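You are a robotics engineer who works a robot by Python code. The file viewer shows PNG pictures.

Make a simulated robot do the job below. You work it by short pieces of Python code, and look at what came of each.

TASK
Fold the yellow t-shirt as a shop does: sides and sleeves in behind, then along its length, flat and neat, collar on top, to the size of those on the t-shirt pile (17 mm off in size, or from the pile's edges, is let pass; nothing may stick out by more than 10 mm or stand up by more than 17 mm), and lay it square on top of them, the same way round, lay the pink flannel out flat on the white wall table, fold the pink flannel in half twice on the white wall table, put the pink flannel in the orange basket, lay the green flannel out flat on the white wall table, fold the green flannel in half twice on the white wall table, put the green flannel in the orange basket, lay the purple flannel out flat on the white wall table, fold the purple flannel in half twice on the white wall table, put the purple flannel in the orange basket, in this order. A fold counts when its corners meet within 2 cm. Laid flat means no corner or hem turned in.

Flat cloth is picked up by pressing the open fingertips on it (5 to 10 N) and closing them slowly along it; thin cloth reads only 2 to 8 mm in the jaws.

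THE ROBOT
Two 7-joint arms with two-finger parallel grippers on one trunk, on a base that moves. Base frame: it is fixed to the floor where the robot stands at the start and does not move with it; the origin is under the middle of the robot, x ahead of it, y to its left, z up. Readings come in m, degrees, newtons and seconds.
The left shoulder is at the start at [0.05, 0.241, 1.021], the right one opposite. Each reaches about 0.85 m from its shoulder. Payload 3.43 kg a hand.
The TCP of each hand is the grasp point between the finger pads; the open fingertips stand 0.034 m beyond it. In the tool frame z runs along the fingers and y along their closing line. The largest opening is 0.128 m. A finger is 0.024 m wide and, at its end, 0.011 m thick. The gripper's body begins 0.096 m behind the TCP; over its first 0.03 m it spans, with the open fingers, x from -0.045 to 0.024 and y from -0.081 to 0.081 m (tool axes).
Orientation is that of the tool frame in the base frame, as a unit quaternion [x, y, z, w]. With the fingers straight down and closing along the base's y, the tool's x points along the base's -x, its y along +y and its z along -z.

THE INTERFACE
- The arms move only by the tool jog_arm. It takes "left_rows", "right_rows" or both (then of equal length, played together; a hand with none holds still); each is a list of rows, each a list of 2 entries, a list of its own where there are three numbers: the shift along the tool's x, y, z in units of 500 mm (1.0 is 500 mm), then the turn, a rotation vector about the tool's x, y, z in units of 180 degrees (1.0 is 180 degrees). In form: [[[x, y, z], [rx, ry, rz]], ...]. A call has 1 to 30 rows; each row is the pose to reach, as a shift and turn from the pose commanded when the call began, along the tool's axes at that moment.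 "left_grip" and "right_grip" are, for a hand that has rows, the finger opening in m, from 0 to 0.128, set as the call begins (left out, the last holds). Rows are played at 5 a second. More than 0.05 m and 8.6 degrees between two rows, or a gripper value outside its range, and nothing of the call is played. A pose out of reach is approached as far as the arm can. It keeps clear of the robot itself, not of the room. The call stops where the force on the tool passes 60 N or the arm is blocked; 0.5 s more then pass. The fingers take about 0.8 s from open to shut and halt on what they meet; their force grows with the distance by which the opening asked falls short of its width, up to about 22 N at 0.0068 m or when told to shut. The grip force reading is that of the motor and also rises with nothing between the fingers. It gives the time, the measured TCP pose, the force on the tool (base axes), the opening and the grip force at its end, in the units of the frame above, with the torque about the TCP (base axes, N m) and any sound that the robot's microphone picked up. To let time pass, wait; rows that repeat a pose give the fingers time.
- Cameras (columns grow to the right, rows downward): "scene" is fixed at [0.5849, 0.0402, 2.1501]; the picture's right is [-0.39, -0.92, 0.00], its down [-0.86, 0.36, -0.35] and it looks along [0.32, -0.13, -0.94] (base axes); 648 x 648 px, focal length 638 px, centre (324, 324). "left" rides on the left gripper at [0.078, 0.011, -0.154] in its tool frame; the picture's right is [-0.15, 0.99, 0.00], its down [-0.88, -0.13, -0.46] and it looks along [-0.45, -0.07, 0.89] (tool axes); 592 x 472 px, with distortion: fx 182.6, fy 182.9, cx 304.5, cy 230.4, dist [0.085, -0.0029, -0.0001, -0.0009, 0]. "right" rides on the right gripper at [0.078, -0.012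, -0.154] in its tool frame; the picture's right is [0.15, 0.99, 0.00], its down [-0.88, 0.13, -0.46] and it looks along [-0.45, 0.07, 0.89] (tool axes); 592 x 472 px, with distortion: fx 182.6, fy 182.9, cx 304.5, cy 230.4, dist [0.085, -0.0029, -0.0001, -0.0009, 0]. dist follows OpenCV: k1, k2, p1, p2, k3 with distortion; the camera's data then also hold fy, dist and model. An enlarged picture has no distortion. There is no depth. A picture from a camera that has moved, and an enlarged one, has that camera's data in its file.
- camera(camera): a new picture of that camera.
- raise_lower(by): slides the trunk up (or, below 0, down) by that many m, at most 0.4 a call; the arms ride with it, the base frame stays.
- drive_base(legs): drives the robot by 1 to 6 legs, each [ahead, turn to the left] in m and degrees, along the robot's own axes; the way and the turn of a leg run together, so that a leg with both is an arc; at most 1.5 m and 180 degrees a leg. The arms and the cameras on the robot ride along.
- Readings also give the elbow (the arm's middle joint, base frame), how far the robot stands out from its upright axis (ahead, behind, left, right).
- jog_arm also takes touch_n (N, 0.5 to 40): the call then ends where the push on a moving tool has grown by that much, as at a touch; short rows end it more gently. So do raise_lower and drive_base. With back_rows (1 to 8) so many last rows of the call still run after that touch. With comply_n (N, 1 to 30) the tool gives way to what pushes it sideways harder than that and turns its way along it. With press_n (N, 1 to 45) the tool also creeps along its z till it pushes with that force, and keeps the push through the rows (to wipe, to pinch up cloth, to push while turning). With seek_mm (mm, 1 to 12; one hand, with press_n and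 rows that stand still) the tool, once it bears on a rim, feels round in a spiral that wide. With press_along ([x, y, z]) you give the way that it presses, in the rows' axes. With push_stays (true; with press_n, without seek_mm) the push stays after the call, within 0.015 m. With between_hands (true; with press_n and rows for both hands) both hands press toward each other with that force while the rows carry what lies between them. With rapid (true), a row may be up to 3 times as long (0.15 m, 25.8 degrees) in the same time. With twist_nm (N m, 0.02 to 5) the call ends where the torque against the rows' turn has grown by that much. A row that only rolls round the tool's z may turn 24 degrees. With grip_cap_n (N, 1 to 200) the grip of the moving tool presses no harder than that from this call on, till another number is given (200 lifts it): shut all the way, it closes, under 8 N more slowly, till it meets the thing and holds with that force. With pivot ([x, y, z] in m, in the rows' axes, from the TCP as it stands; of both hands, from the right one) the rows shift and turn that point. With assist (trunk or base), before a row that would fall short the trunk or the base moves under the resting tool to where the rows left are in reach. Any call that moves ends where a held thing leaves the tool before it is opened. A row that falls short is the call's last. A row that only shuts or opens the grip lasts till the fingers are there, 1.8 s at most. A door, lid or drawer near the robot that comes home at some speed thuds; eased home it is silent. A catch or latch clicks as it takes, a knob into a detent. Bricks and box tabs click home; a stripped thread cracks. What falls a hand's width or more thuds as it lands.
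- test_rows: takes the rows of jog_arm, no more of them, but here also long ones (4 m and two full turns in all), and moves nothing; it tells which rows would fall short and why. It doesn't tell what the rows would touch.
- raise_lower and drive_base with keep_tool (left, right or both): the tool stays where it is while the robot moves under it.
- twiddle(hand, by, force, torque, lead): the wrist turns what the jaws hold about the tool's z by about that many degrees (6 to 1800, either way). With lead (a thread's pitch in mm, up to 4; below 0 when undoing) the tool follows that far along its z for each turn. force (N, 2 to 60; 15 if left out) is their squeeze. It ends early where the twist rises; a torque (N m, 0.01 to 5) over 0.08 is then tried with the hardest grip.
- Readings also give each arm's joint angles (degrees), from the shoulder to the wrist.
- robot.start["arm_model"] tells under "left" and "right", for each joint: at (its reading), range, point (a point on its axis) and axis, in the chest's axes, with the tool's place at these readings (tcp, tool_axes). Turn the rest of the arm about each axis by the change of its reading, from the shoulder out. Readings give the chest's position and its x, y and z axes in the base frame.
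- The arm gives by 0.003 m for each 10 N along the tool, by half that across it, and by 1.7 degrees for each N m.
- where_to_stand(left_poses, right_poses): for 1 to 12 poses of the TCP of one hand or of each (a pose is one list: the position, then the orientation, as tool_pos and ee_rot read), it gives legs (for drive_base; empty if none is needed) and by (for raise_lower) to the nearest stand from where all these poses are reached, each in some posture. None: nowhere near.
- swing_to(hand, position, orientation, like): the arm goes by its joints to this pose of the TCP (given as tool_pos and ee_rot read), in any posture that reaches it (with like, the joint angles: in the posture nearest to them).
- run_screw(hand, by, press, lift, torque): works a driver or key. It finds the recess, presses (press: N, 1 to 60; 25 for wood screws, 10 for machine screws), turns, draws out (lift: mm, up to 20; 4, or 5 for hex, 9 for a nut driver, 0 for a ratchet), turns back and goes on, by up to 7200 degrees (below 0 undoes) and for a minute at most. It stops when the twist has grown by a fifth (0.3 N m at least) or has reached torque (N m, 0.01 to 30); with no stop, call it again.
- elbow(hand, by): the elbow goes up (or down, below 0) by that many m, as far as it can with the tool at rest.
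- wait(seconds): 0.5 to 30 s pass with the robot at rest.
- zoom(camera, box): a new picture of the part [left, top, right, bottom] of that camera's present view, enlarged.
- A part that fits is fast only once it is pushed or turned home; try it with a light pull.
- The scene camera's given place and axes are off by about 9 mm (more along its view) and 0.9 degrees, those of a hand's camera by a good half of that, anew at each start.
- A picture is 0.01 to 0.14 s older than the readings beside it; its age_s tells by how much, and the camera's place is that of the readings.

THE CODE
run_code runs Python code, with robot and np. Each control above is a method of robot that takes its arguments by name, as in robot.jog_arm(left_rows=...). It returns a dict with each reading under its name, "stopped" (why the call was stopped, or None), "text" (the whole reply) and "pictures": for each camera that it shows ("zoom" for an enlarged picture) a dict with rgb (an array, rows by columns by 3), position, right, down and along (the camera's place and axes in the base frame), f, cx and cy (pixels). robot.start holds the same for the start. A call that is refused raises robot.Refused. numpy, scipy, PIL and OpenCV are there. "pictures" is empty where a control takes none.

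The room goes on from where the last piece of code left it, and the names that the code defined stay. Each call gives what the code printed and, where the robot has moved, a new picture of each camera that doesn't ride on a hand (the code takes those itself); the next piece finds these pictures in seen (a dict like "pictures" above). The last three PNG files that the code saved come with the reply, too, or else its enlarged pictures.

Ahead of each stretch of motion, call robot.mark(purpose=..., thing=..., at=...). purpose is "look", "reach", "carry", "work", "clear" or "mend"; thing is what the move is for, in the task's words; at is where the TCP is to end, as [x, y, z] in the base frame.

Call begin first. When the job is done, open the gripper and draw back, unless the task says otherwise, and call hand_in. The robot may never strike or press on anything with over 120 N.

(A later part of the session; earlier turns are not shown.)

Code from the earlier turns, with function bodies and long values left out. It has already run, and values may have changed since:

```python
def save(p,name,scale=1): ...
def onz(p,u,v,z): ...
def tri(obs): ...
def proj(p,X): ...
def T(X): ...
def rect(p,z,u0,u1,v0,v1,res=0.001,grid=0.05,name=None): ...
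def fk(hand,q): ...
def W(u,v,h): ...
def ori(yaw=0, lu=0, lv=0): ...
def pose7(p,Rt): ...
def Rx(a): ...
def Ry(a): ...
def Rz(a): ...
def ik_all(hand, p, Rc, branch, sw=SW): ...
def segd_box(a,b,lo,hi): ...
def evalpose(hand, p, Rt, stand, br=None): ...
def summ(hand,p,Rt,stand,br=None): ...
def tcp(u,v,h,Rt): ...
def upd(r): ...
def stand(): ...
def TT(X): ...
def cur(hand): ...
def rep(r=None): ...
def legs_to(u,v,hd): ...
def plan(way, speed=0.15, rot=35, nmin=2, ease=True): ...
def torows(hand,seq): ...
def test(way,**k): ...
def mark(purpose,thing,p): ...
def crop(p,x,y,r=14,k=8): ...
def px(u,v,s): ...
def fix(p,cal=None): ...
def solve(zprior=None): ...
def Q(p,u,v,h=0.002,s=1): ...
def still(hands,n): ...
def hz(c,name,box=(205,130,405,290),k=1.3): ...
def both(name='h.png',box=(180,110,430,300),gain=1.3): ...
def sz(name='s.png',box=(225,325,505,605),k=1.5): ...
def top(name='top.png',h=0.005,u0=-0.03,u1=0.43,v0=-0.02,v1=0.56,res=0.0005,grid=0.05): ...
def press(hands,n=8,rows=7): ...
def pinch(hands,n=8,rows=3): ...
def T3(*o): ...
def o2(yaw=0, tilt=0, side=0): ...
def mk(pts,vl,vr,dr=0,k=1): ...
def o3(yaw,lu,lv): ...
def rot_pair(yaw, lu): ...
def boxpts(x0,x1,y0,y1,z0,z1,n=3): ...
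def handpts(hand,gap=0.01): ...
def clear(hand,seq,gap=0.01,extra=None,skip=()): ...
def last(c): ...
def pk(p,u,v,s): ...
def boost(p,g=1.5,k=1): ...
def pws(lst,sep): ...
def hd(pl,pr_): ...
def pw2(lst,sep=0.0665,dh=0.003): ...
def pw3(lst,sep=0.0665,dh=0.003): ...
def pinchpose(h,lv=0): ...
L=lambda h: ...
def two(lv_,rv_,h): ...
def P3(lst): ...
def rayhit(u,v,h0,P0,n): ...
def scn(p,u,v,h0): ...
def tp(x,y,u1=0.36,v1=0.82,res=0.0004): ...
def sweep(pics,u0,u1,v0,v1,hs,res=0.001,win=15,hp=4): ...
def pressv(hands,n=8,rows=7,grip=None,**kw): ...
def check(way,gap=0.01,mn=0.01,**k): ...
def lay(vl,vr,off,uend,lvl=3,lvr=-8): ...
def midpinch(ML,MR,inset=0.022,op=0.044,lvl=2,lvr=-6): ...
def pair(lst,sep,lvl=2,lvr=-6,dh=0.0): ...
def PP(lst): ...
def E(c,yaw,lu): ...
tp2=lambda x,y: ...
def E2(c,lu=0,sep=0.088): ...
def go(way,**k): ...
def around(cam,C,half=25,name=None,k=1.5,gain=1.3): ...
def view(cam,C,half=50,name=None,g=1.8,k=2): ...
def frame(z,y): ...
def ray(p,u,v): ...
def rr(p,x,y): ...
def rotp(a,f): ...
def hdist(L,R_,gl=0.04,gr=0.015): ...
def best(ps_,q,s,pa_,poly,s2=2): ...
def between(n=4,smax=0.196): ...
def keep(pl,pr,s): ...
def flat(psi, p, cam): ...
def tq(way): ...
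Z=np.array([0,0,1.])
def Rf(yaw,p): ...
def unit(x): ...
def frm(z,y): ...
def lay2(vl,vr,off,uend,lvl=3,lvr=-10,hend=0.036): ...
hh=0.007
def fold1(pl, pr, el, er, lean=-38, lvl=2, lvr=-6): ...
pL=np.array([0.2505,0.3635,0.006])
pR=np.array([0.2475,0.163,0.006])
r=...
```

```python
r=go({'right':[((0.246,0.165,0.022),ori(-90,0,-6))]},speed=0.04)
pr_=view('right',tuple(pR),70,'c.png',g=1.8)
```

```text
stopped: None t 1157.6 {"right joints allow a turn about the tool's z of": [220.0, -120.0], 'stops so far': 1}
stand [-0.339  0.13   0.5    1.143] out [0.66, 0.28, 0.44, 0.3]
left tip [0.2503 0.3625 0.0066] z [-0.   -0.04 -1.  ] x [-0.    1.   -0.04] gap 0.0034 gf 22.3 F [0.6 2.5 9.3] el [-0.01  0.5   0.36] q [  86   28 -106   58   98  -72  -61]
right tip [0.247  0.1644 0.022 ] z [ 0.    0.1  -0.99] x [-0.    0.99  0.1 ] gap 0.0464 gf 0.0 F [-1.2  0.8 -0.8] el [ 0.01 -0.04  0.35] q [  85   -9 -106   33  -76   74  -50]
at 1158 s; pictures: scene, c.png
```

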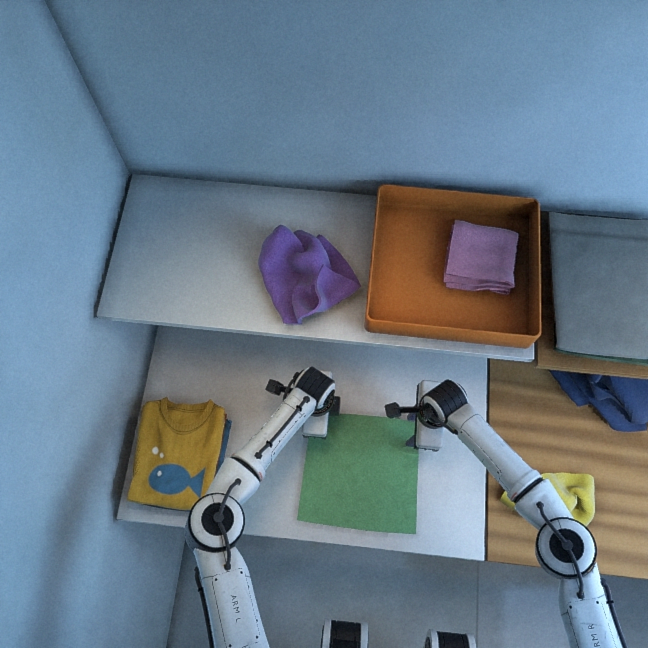

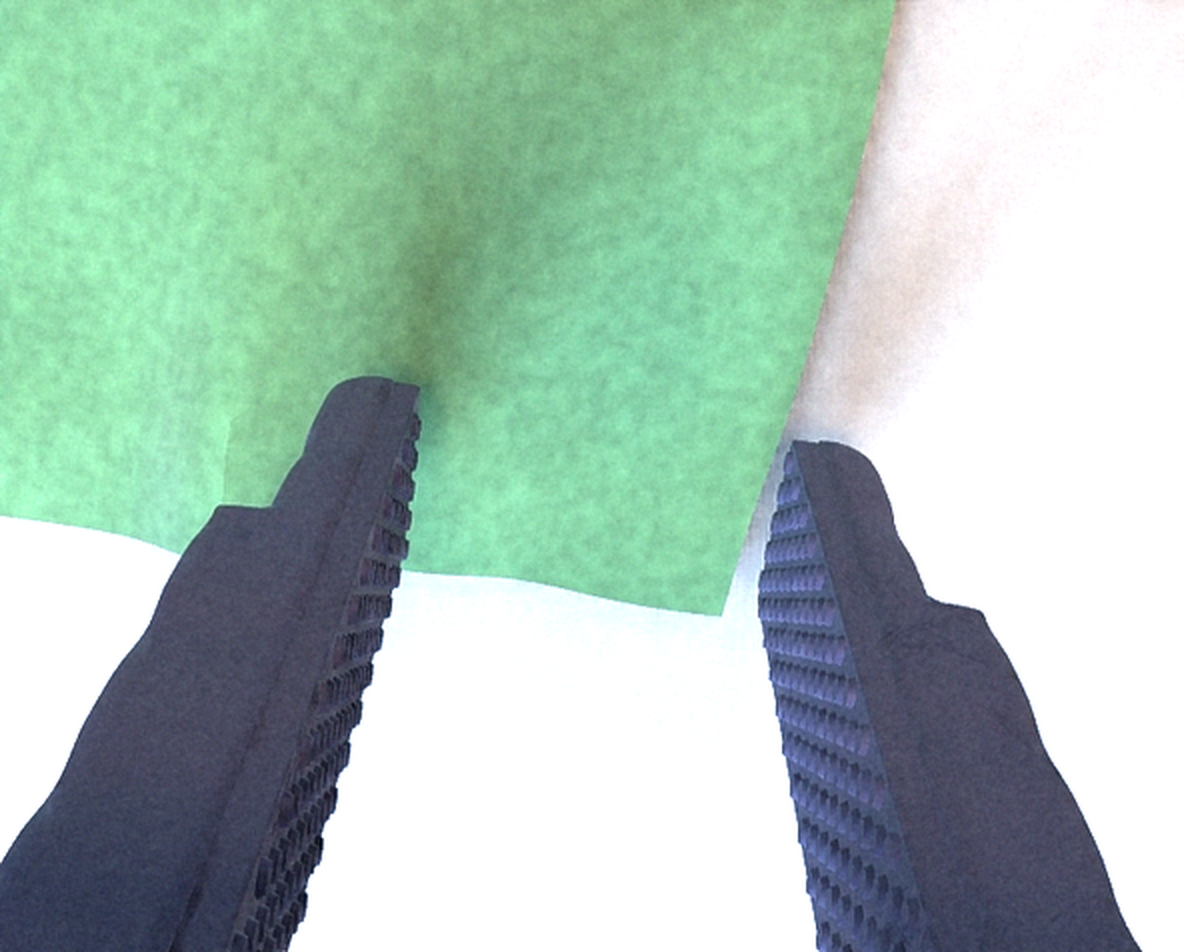

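```python
q1=Q(pr_,722,615,0.007,2);q2=Q(pr_,785,425,0.007,2);print(q1,q2)
uh=(q1[0]+q2[0])/2
pR=np.array([uh-0.005-0.023,q1[1]+0.02,0.006]);print(pR)
r=go({'right':[(pR+0.006*Z,ori(-90,0,-5))]},speed=0.03,quiet=True)
press(['right'],9,7);r=pinch(['right'],9,3)
pr_=view('right',tuple(pR),70,'c.png',g=1.8)
ps=view('scene',(0.15,0.27,0.0),90,'a.png')
```

```text
[0.2683 0.1464 0.007 ] [0.2719 0.1753 0.007 ]
[0.2421 0.1664 0.006 ]
stopped: None t 1160.6 {'left_mean force': [2.49, 1.39, 9.1], 'right_mean force': [-0.56, 1.78, 7.13], "right joints allow a turn about the tool's z of": [220.0, -120.0], 'stops so far': 1}
stand [-0.339  0.13   0.5    1.143] out [0.66, 0.28, 0.44, 0.3]
left tip [0.2502 0.3626 0.0066] z [ 0.   -0.04 -1.  ] x [-0.    1.   -0.04] gap 0.0034 gf 22.2 F [2.  2.2 9.1] el [-0.01  0.5   0.36] q [  86   28 -106   58   98  -72  -61]
right tip [0.2422 0.168  0.0065] z [-0.    0.09 -1.  ] x [-0.    1.    0.09] gap 0.0455 gf 0.0 F [0.2 1.6 8.7] el [ 0.01 -0.04  0.34] q [  83  -10 -106   31  -76   73  -50]
stopped: None t 1166.2 {'left_mean force': [1.92, 0.34, 8.09], 'right_mean force': [-1.34, 3.56, 9.35], "right joints allow a turn about the tool's z of": [220.0, -120.0], 'stops so far': 1}
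stand [-0.339  0.13   0.5    1.143] out [0.66, 0.28, 0.44, 0.3]
left tip [0.2503 0.3626 0.0067] z [ 0.   -0.04 -1.  ] x [-0.    1.   -0.04] gap 0.0034 gf 22.4 F [1.5 1.2 8. ] el [-0.01  0.5   0.36] q [  86   28 -106   58   98  -72  -61]
right tip [0.2415 0.168  0.0064] z [-0.01  0.09 -1.  ] x [-0.    1.    0.09] gap 0.0085 gf 3.9 F [-3.   2.5  9.3] el [ 0.01 -0.03  0.34] q [  83  -10 -106   30  -76   73  -50]
at 1166 s; pictures: scene, c.png, a.png
```

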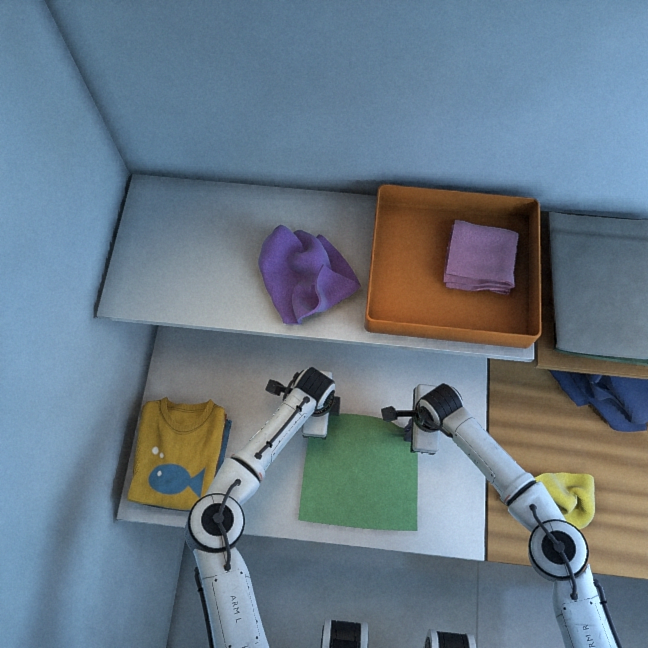

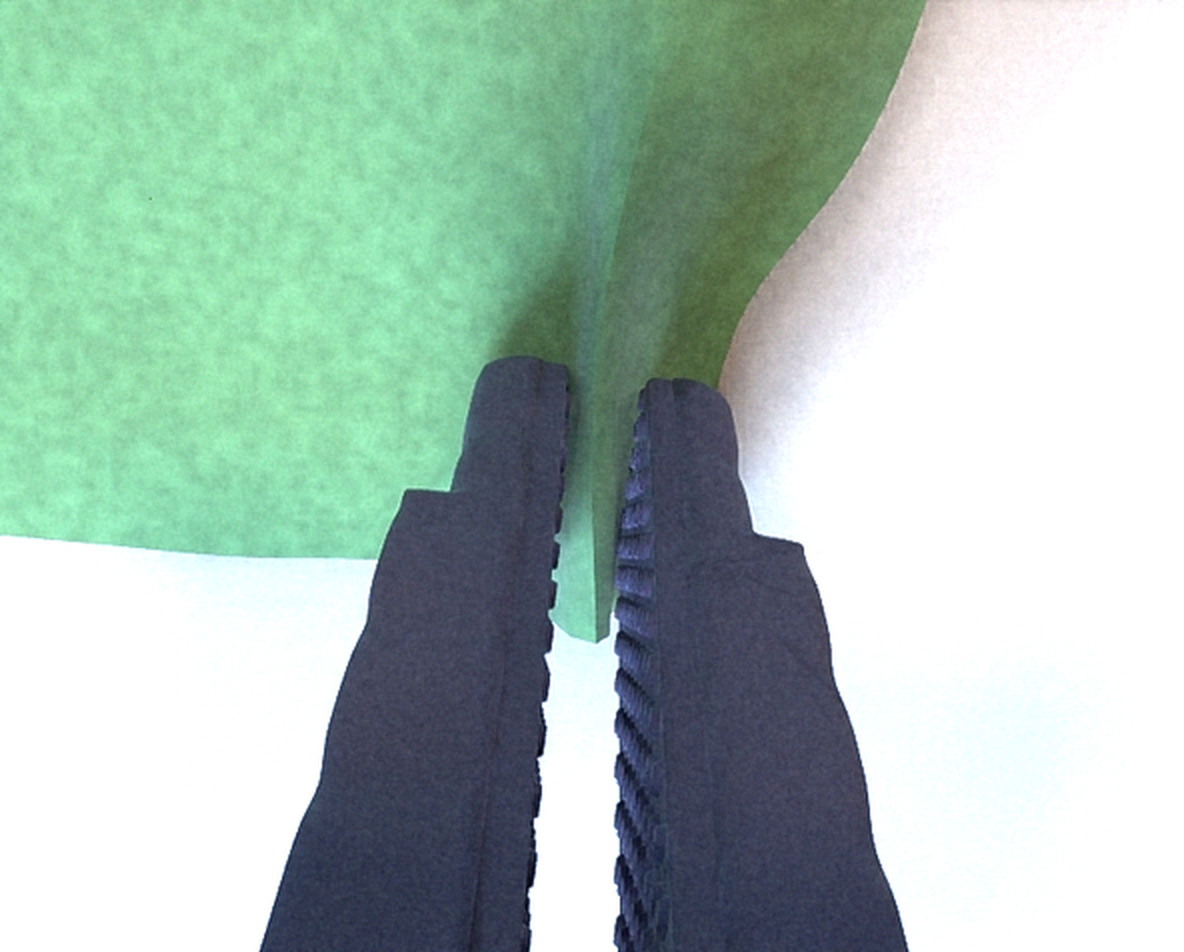

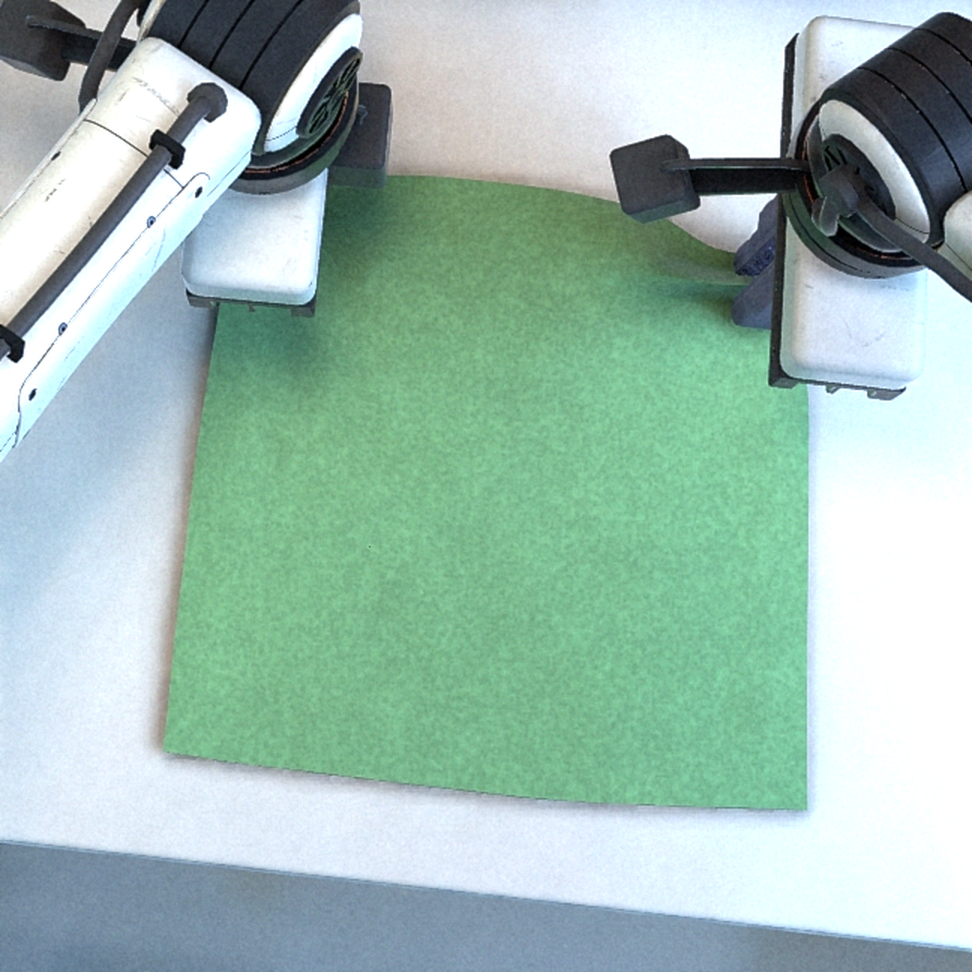

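```python
r=upd(robot.jog_arm(**still(['right'],3),right_grip=0.0));rep(r)
ps=view('scene',(0.15,0.27,0.0),90,'a.png')
print('NL',Q(ps,164,751,hh,1.5),'NR',Q(ps,807,809,hh,1.5),'mid',Q(ps,490,793,hh,1.5))
```

```text
stopped: None t 1166.9 {'left_mean force': [1.94, 0.28, 8.1], 'right_mean force': [-1.36, 3.67, 9.11], "right joints allow a turn about the tool's z of": [220.0, -120.0], 'stops so far': 1}
stand [-0.339  0.13   0.5    1.143] out [0.66, 0.28, 0.44, 0.3]
left tip [0.2503 0.3626 0.0067] z [ 0.   -0.04 -1.  ] x [-0.    1.   -0.04] gap 0.0034 gf 21.8 F [1.5 1.2 8.1] el [-0.01  0.5   0.36] q [  86   28 -106   58   98  -72  -61]
right tip [0.2415 0.168  0.0064] z [-0.01  0.09 -1.  ] x [-0.    1.    0.09] gap 0.0085 gf 3.6 F [-3.   2.7  9.2] el [ 0.01 -0.03  0.34] q [  83  -10 -106   30  -76   73  -50]
NL [0.0379 0.3882 0.007 ] NR [0.0428 0.1403 0.007 ] mid [0.0358 0.2617 0.007 ]
at 1167 s; pictures: scene, a.png
```

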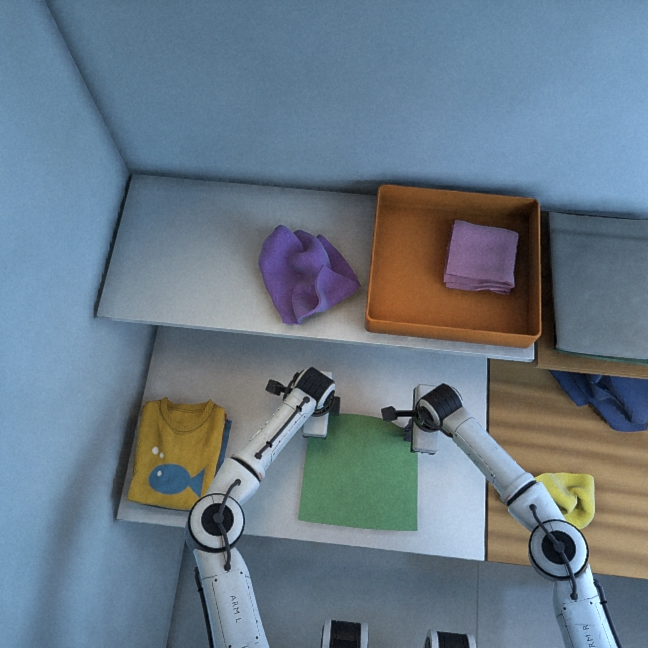

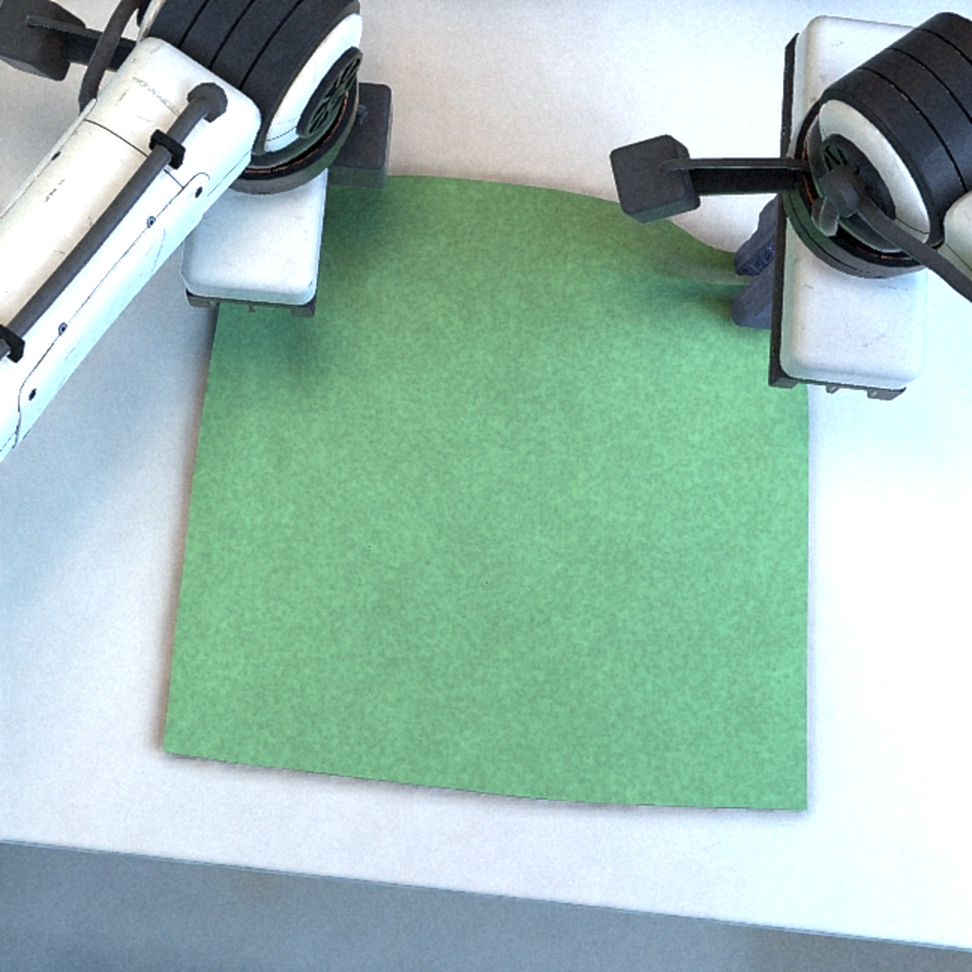

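```python
print(r['text'][-400:])
r=upd(robot.jog_arm(**still(['right'],4),right_grip=0.0,grip_cap_n=200));rep(r)
```

```text
30.3, -76.4, 73.3, -50.2]
right_elbow: [0.472, -0.303, 1.099]
right joints allow a turn about the tool's z of: [220.0, -120.0]
trunk travel left (down, up): [-0.316, 0.085]
robot x, y, heading: [0.2472, 0.0111, -28.7]
stands out: [0.66, 0.28, 0.44, 0.3]
chest position: [0.2458, 0.0105, 1.143]
chest axes: [[0.8765, -0.4814, 0.0016], [0.4814, 0.8765, 0.0002], [-0.0015, 0.0006, 1.0]]
stops so far: 1
stopped: None t 1167.8 {'left_mean force': [1.86, 0.22, 8.13], 'right_mean force': [-1.04, 3.83, 9.16], "right joints allow a turn about the tool's z of": [220.0, -120.0], 'stops so far': 1}
stand [-0.339  0.13   0.5    1.143] out [0.66, 0.28, 0.44, 0.3]
left tip [0.2503 0.3626 0.0067] z [ 0.   -0.04 -1.  ] x [-0.    1.   -0.04] gap 0.0034 gf 22.5 F [1.5 1.1 8.1] el [-0.01  0.5   0.36] q [  86   28 -106   58   98  -72  -61]
right tip [0.2415 0.168  0.0064] z [-0.01  0.09 -1.  ] x [-0.    1.    0.09] gap 0.0085 gf 4.3 F [-2.8  2.7  9.4] el [ 0.01 -0.03  0.34] q [  83  -10 -106   30  -76   73  -50]
at 1168 s; pictures: scene
```

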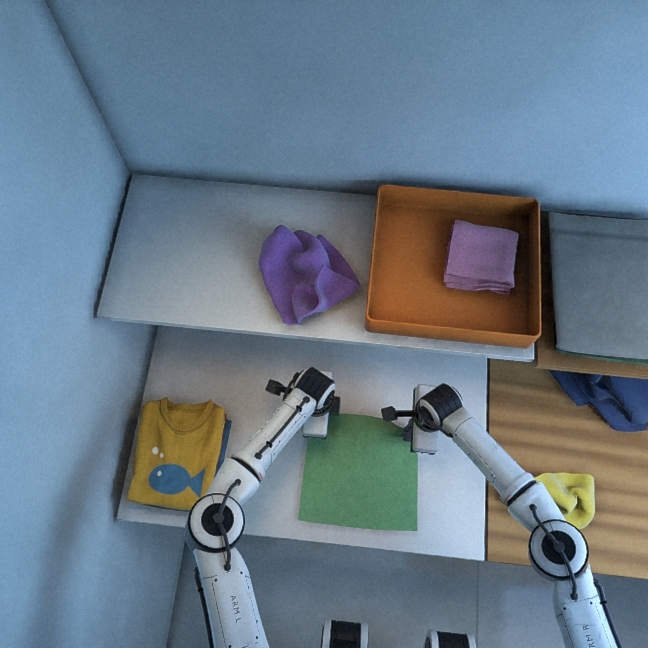

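```python
r=upd(robot.jog_arm(right_rows=[[[0,0,-0.004],[0,0,0]],[[0,0,-0.008],[0,0,0]],[[0,0,-0.012],[0,0,0]],[[0,0,-0.012],[0,0,0]],[[0,0,-0.012],[0,0,0]]],right_grip=0.0));rep(r)
pr_=view('right',tuple(pR),50,'c.png',g=1.8)
```

```text
stopped: None t 1169.2 {'left_mean force': [1.36, 1.23, 9.1], 'right_mean force': [1.04, 2.85, 1.32], "right joints allow a turn about the tool's z of": [220.0, -120.0], 'stops so far': 1}
stand [-0.339  0.13   0.5    1.143] out [0.66, 0.28, 0.44, 0.3]
left tip [0.2503 0.3625 0.0066] z [-0.   -0.04 -1.  ] x [-0.    1.   -0.04] gap 0.0034 gf 21.9 F [0.6 1.7 9. ] el [-0.01  0.5   0.36] q [  86   28 -106   58   98  -72  -61]
right tip [0.2415 0.1668 0.008 ] z [-0.01  0.09 -1.  ] x [-0.    1.    0.09] gap 0.0047 gf 19.9 F [-0.7  2.9  1.6] el [ 0.01 -0.04  0.34] q [  83  -10 -106   32  -76   73  -50]
at 1169 s; pictures: scene, c.png
```

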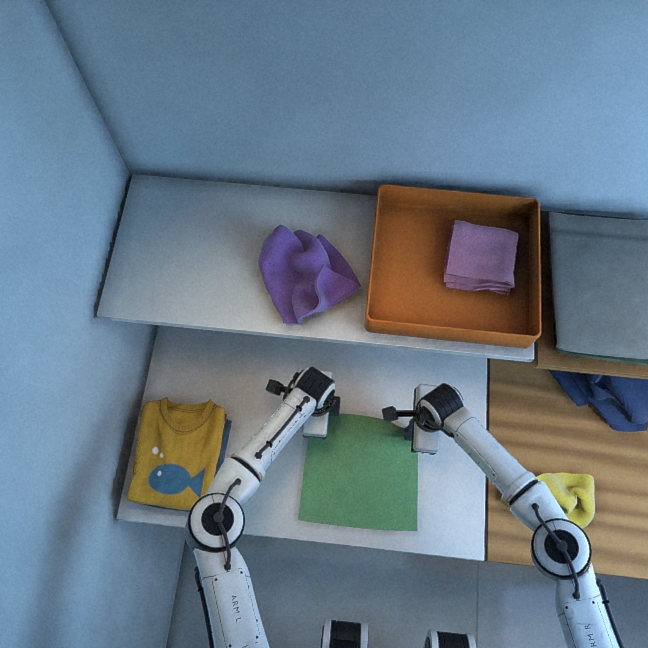

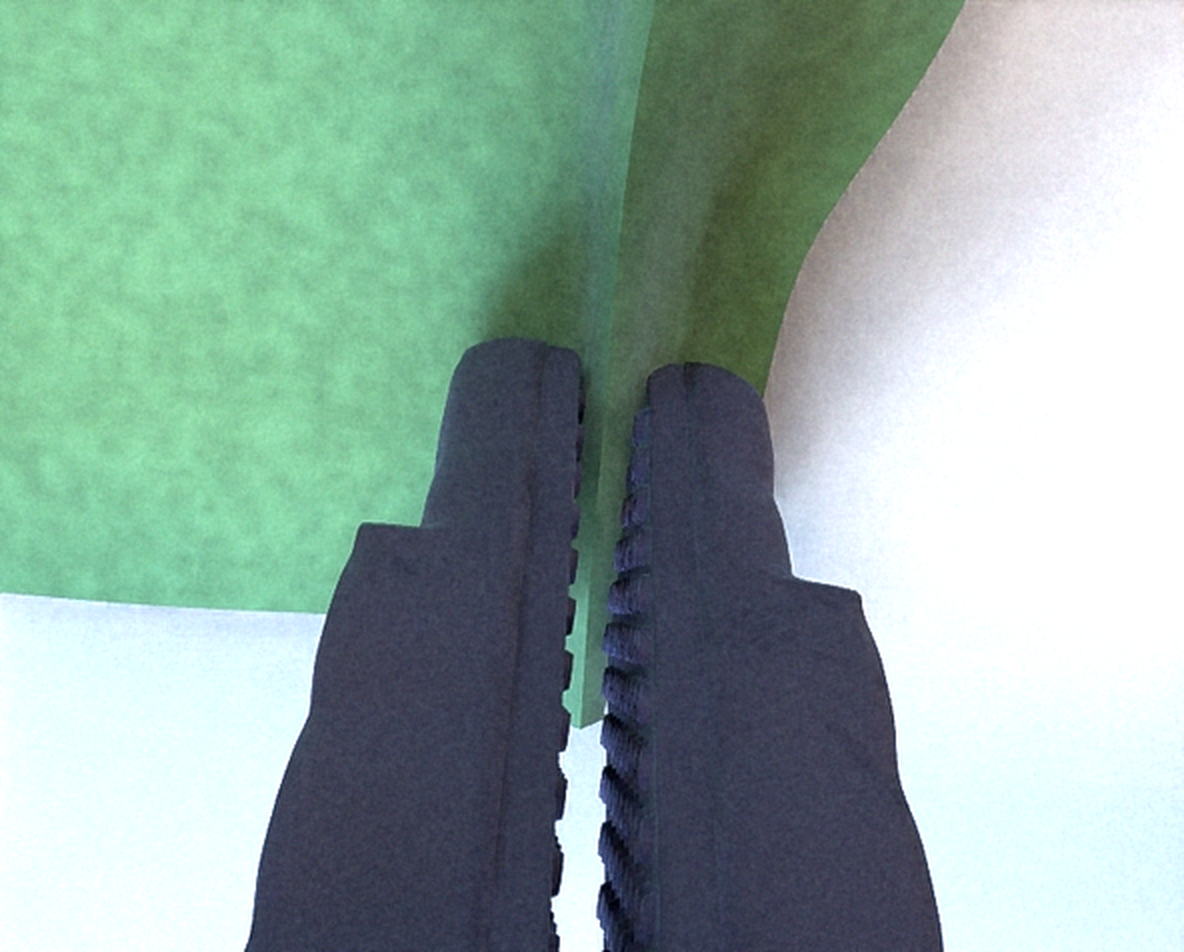

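```python
mark('work','green flannel',(0.078,0.362,0.024))
w=fold1(cur('left')[0],cur('right')[0],(0.078,0.362,0),(0.092,0.165,0),-42)
way={h:w[h][:5] for h in w}
if check(w,0.004):
    r=go(way,speed=0.09)
    pl_=view('left',(0.1,0.36,0.02),110,'b.png',g=1.6)
    pr_=view('right',(0.1,0.2,0.02),130,'c.png',g=1.6)
    ps=view('scene',(0.11,0.27,0.0),80,'a.png')
```

```text
left {'shelf': (0.027, 'wrist', 1)}
right {'shelf': (0.035, 'wrist', 1)}
hands 0.074 0 of 12
12 rows; every row is in reach
stopped: None t 1172.9 {"left joints allow a turn about the tool's z of": [190.0, -180.0], "right joints allow a turn about the tool's z of": [170.0, -70.0], 'stops so far': 1}
stand [-0.339  0.13   0.5    1.145] out [0.45, 0.28, 0.58, 0.3]
left tip [0.0899 0.3621 0.0436] z [ 0.63 -0.03 -0.78] x [ 0.02  1.   -0.03] gap 0.0031 gf 22.3 F [0.8 1.6 0.2] el [-0.14  0.64  0.36] q [  84   65 -119  139   20  -67    5]
right tip [0.1019 0.1659 0.0458] z [ 0.63  0.11 -0.77] x [-0.07  0.99  0.08] gap 0.0043 gf 19.1 F [-0.9  1.4  1.3] el [ 0.02 -0.09  0.43] q [  99    0 -124  116 -136   73   42]
at 1173 s; pictures: scene, b.png, c.png, a.png
```

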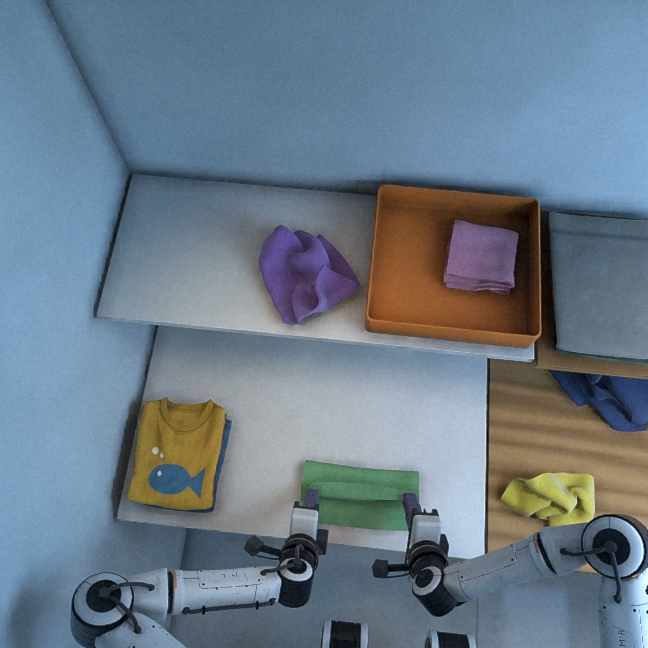

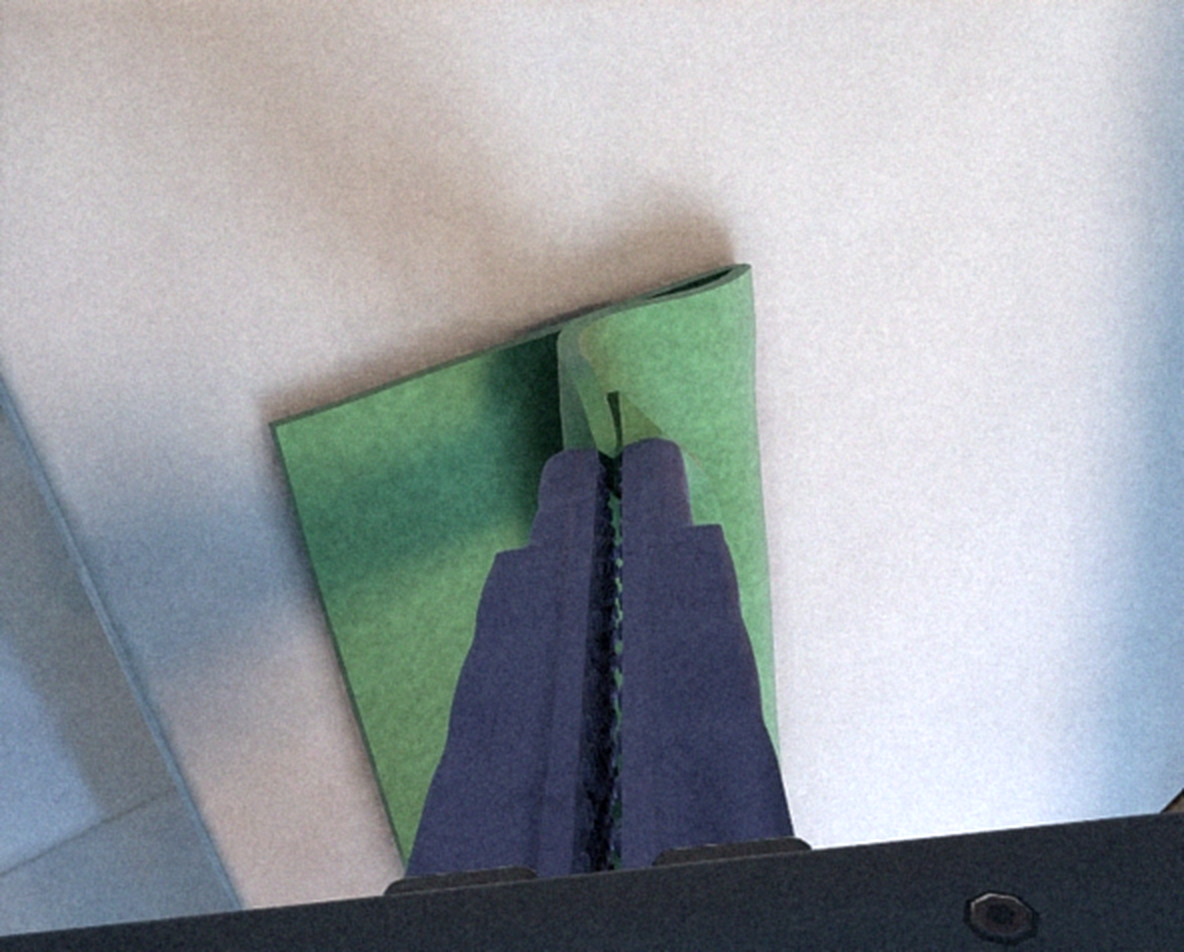

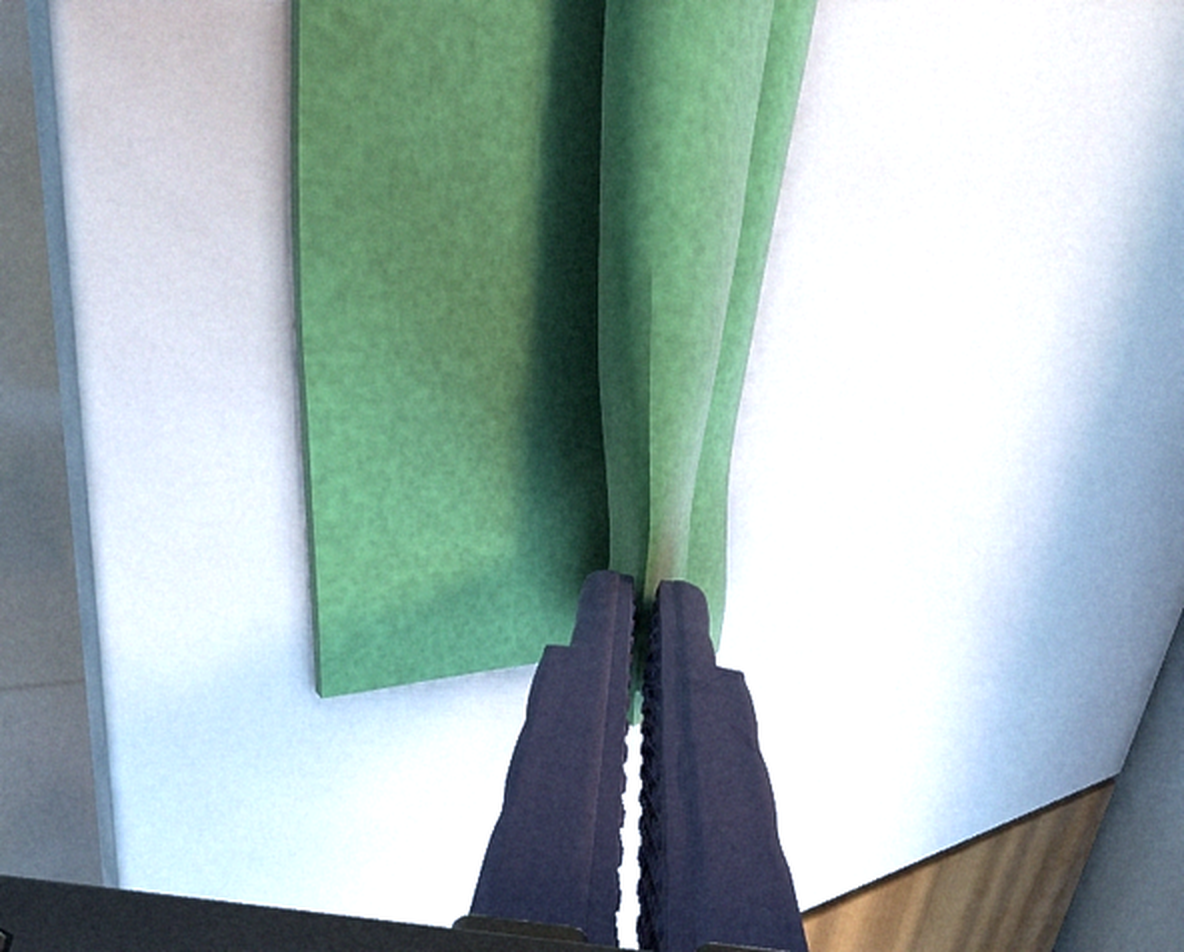

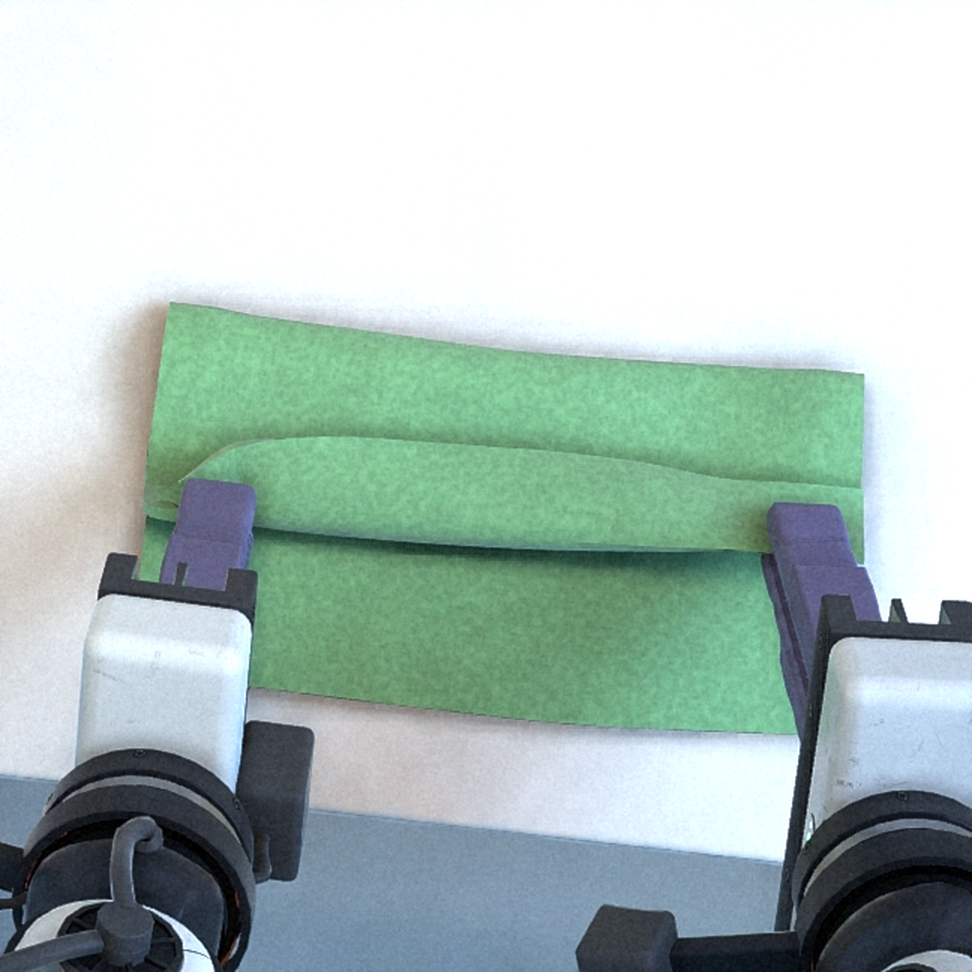

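```python
print('fold',Q(ps,171,302,0.012,1.5),Q(ps,520,352,0.012,1.5),Q(ps,863,375,0.012,1.5),'near',Q(ps,252,686,hh,1.5),Q(ps,520,718,hh,1.5),Q(ps,795,733,hh,1.5),Q(pl_,274,428,hh,2),Q(pr_,322,696,hh,2))
r=go({h:w[h][5:] for h in w},speed=0.05)
ps=view('scene',(0.11,0.27,0.0),80,'a.png')
```

```text
fold [0.1625 0.3884 0.012 ] [0.1581 0.2643 0.012 ] [0.1629 0.1439 0.012 ] near [0.0367 0.3459 0.007 ] [0.036  0.2537 0.007 ] [0.041 0.16  0.007] [0.0395 0.3888 0.007 ] [0.0421 0.1418 0.007 ]
stopped: None t 1174.8 {"left joints allow a turn about the tool's z of": [200.0, -180.0], "right joints allow a turn about the tool's z of": [160.0, -60.0], 'stops so far': 1}
stand [-0.339  0.13   0.5    1.145] out [0.44, 0.28, 0.58, 0.3]
left tip [0.0783 0.3625 0.0237] z [ 0.67 -0.04 -0.74] x [ 0.02  1.   -0.03] gap 0.0031 gf 22.2 F [-0.5  2.3  0.7] el [-0.15  0.64  0.35] q [  78   64 -121  140    6  -68   10]
right tip [0.0927 0.1652 0.024 ] z [ 0.67  0.11 -0.74] x [-0.07  0.99  0.08] gap 0.0043 gf 19.4 F [-2.6  2.9  1.5] el [ 0.02 -0.08  0.4 ] q [  95   -3 -128  116 -143   77   47]
at 1175 s; pictures: scene, a.png
```

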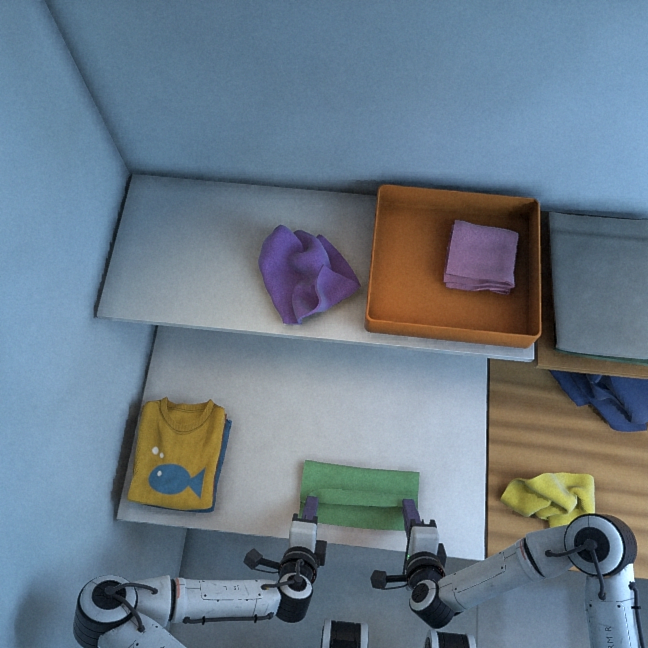

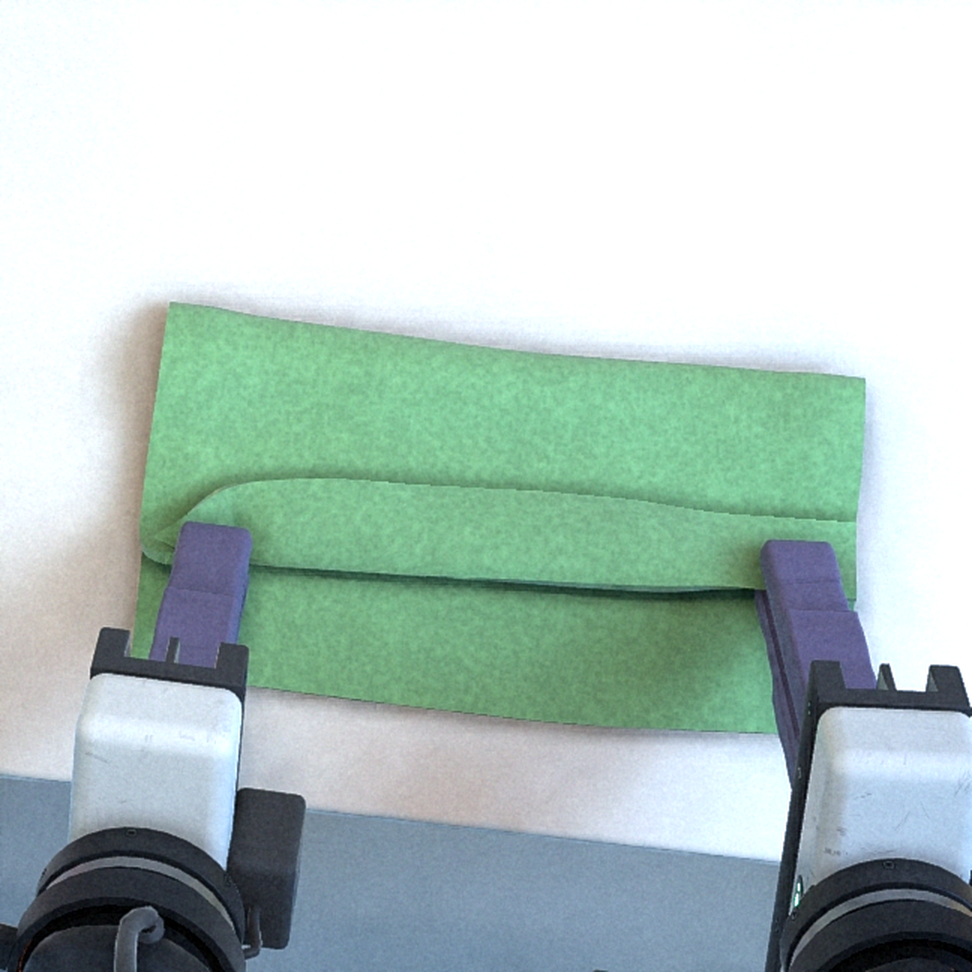

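```python
r=go({'left':[((0.074,0.3625,0.024),ori(270,-42,2))],'right':[((0.0935,0.165,0.024),ori(-90,-42,-6))]},speed=0.02,quiet=True)
mark('clear','green flannel',(0.01,0.3625,0.05))
way={'left':[((0.073,0.3625,0.026),ori(270,-41,2)),((0.069,0.3625,0.028),ori(270,-39,2)),((0.042,0.3625,0.032),ori(270,-31,2)),((0.01,0.3625,0.05),ori(270,-18,2))],
 'right':[((0.0925,0.165,0.026),ori(-90,-41,-6)),((0.088,0.165,0.028),ori(-90,-39,-6)),((0.052,0.165,0.032),ori(-90,-31,-6)),((0.01,0.165,0.05),ori(-90,-18,-6))]}
if check(way,0.02):
    r=go(way,speed=[0.008,0.015,0.06,0.08],grip={'left':0.018,'right':0.018})
    pl_=view('left',(0.07,0.36,0.01),110,'b.png',g=1.6)
    pr_=view('right',(0.07,0.18,0.01),130,'c.png',g=1.6)
    ps=view('scene',(0.11,0.27,0.0),80,'a.png')
```

```text
left {}
right {}
hands 0.076 0 of 6
6 rows; every row is in reach
stopped: None t 1178.6 {"left joints allow a turn about the tool's z of": [170.0, -180.0], "right joints allow a turn about the tool's z of": [180.0, -210.0], 'stops so far': 1}
stand [-0.339  0.13   0.5    1.145] out [0.42, 0.28, 0.58, 0.32]
left tip [0.0095 0.3626 0.051 ] z [ 0.31 -0.03 -0.95] x [ 0.01  1.   -0.03] gap 0.0182 gf 0.0 F [1.7 2.1 0. ] el [-0.15  0.65  0.39] q [  94   67 -116  143   55  -71   -8]
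right tip [0.0099 0.1655 0.0513] z [ 0.3   0.1  -0.95] x [-0.03  1.    0.09] gap 0.0184 gf 0.1 F [-0.7  1.6  1.2] el [ 0.02 -0.12  0.44] q [ 101    4 -114  120 -112   68   32]
at 1179 s; pictures: scene, b.png, c.png, a.png
```

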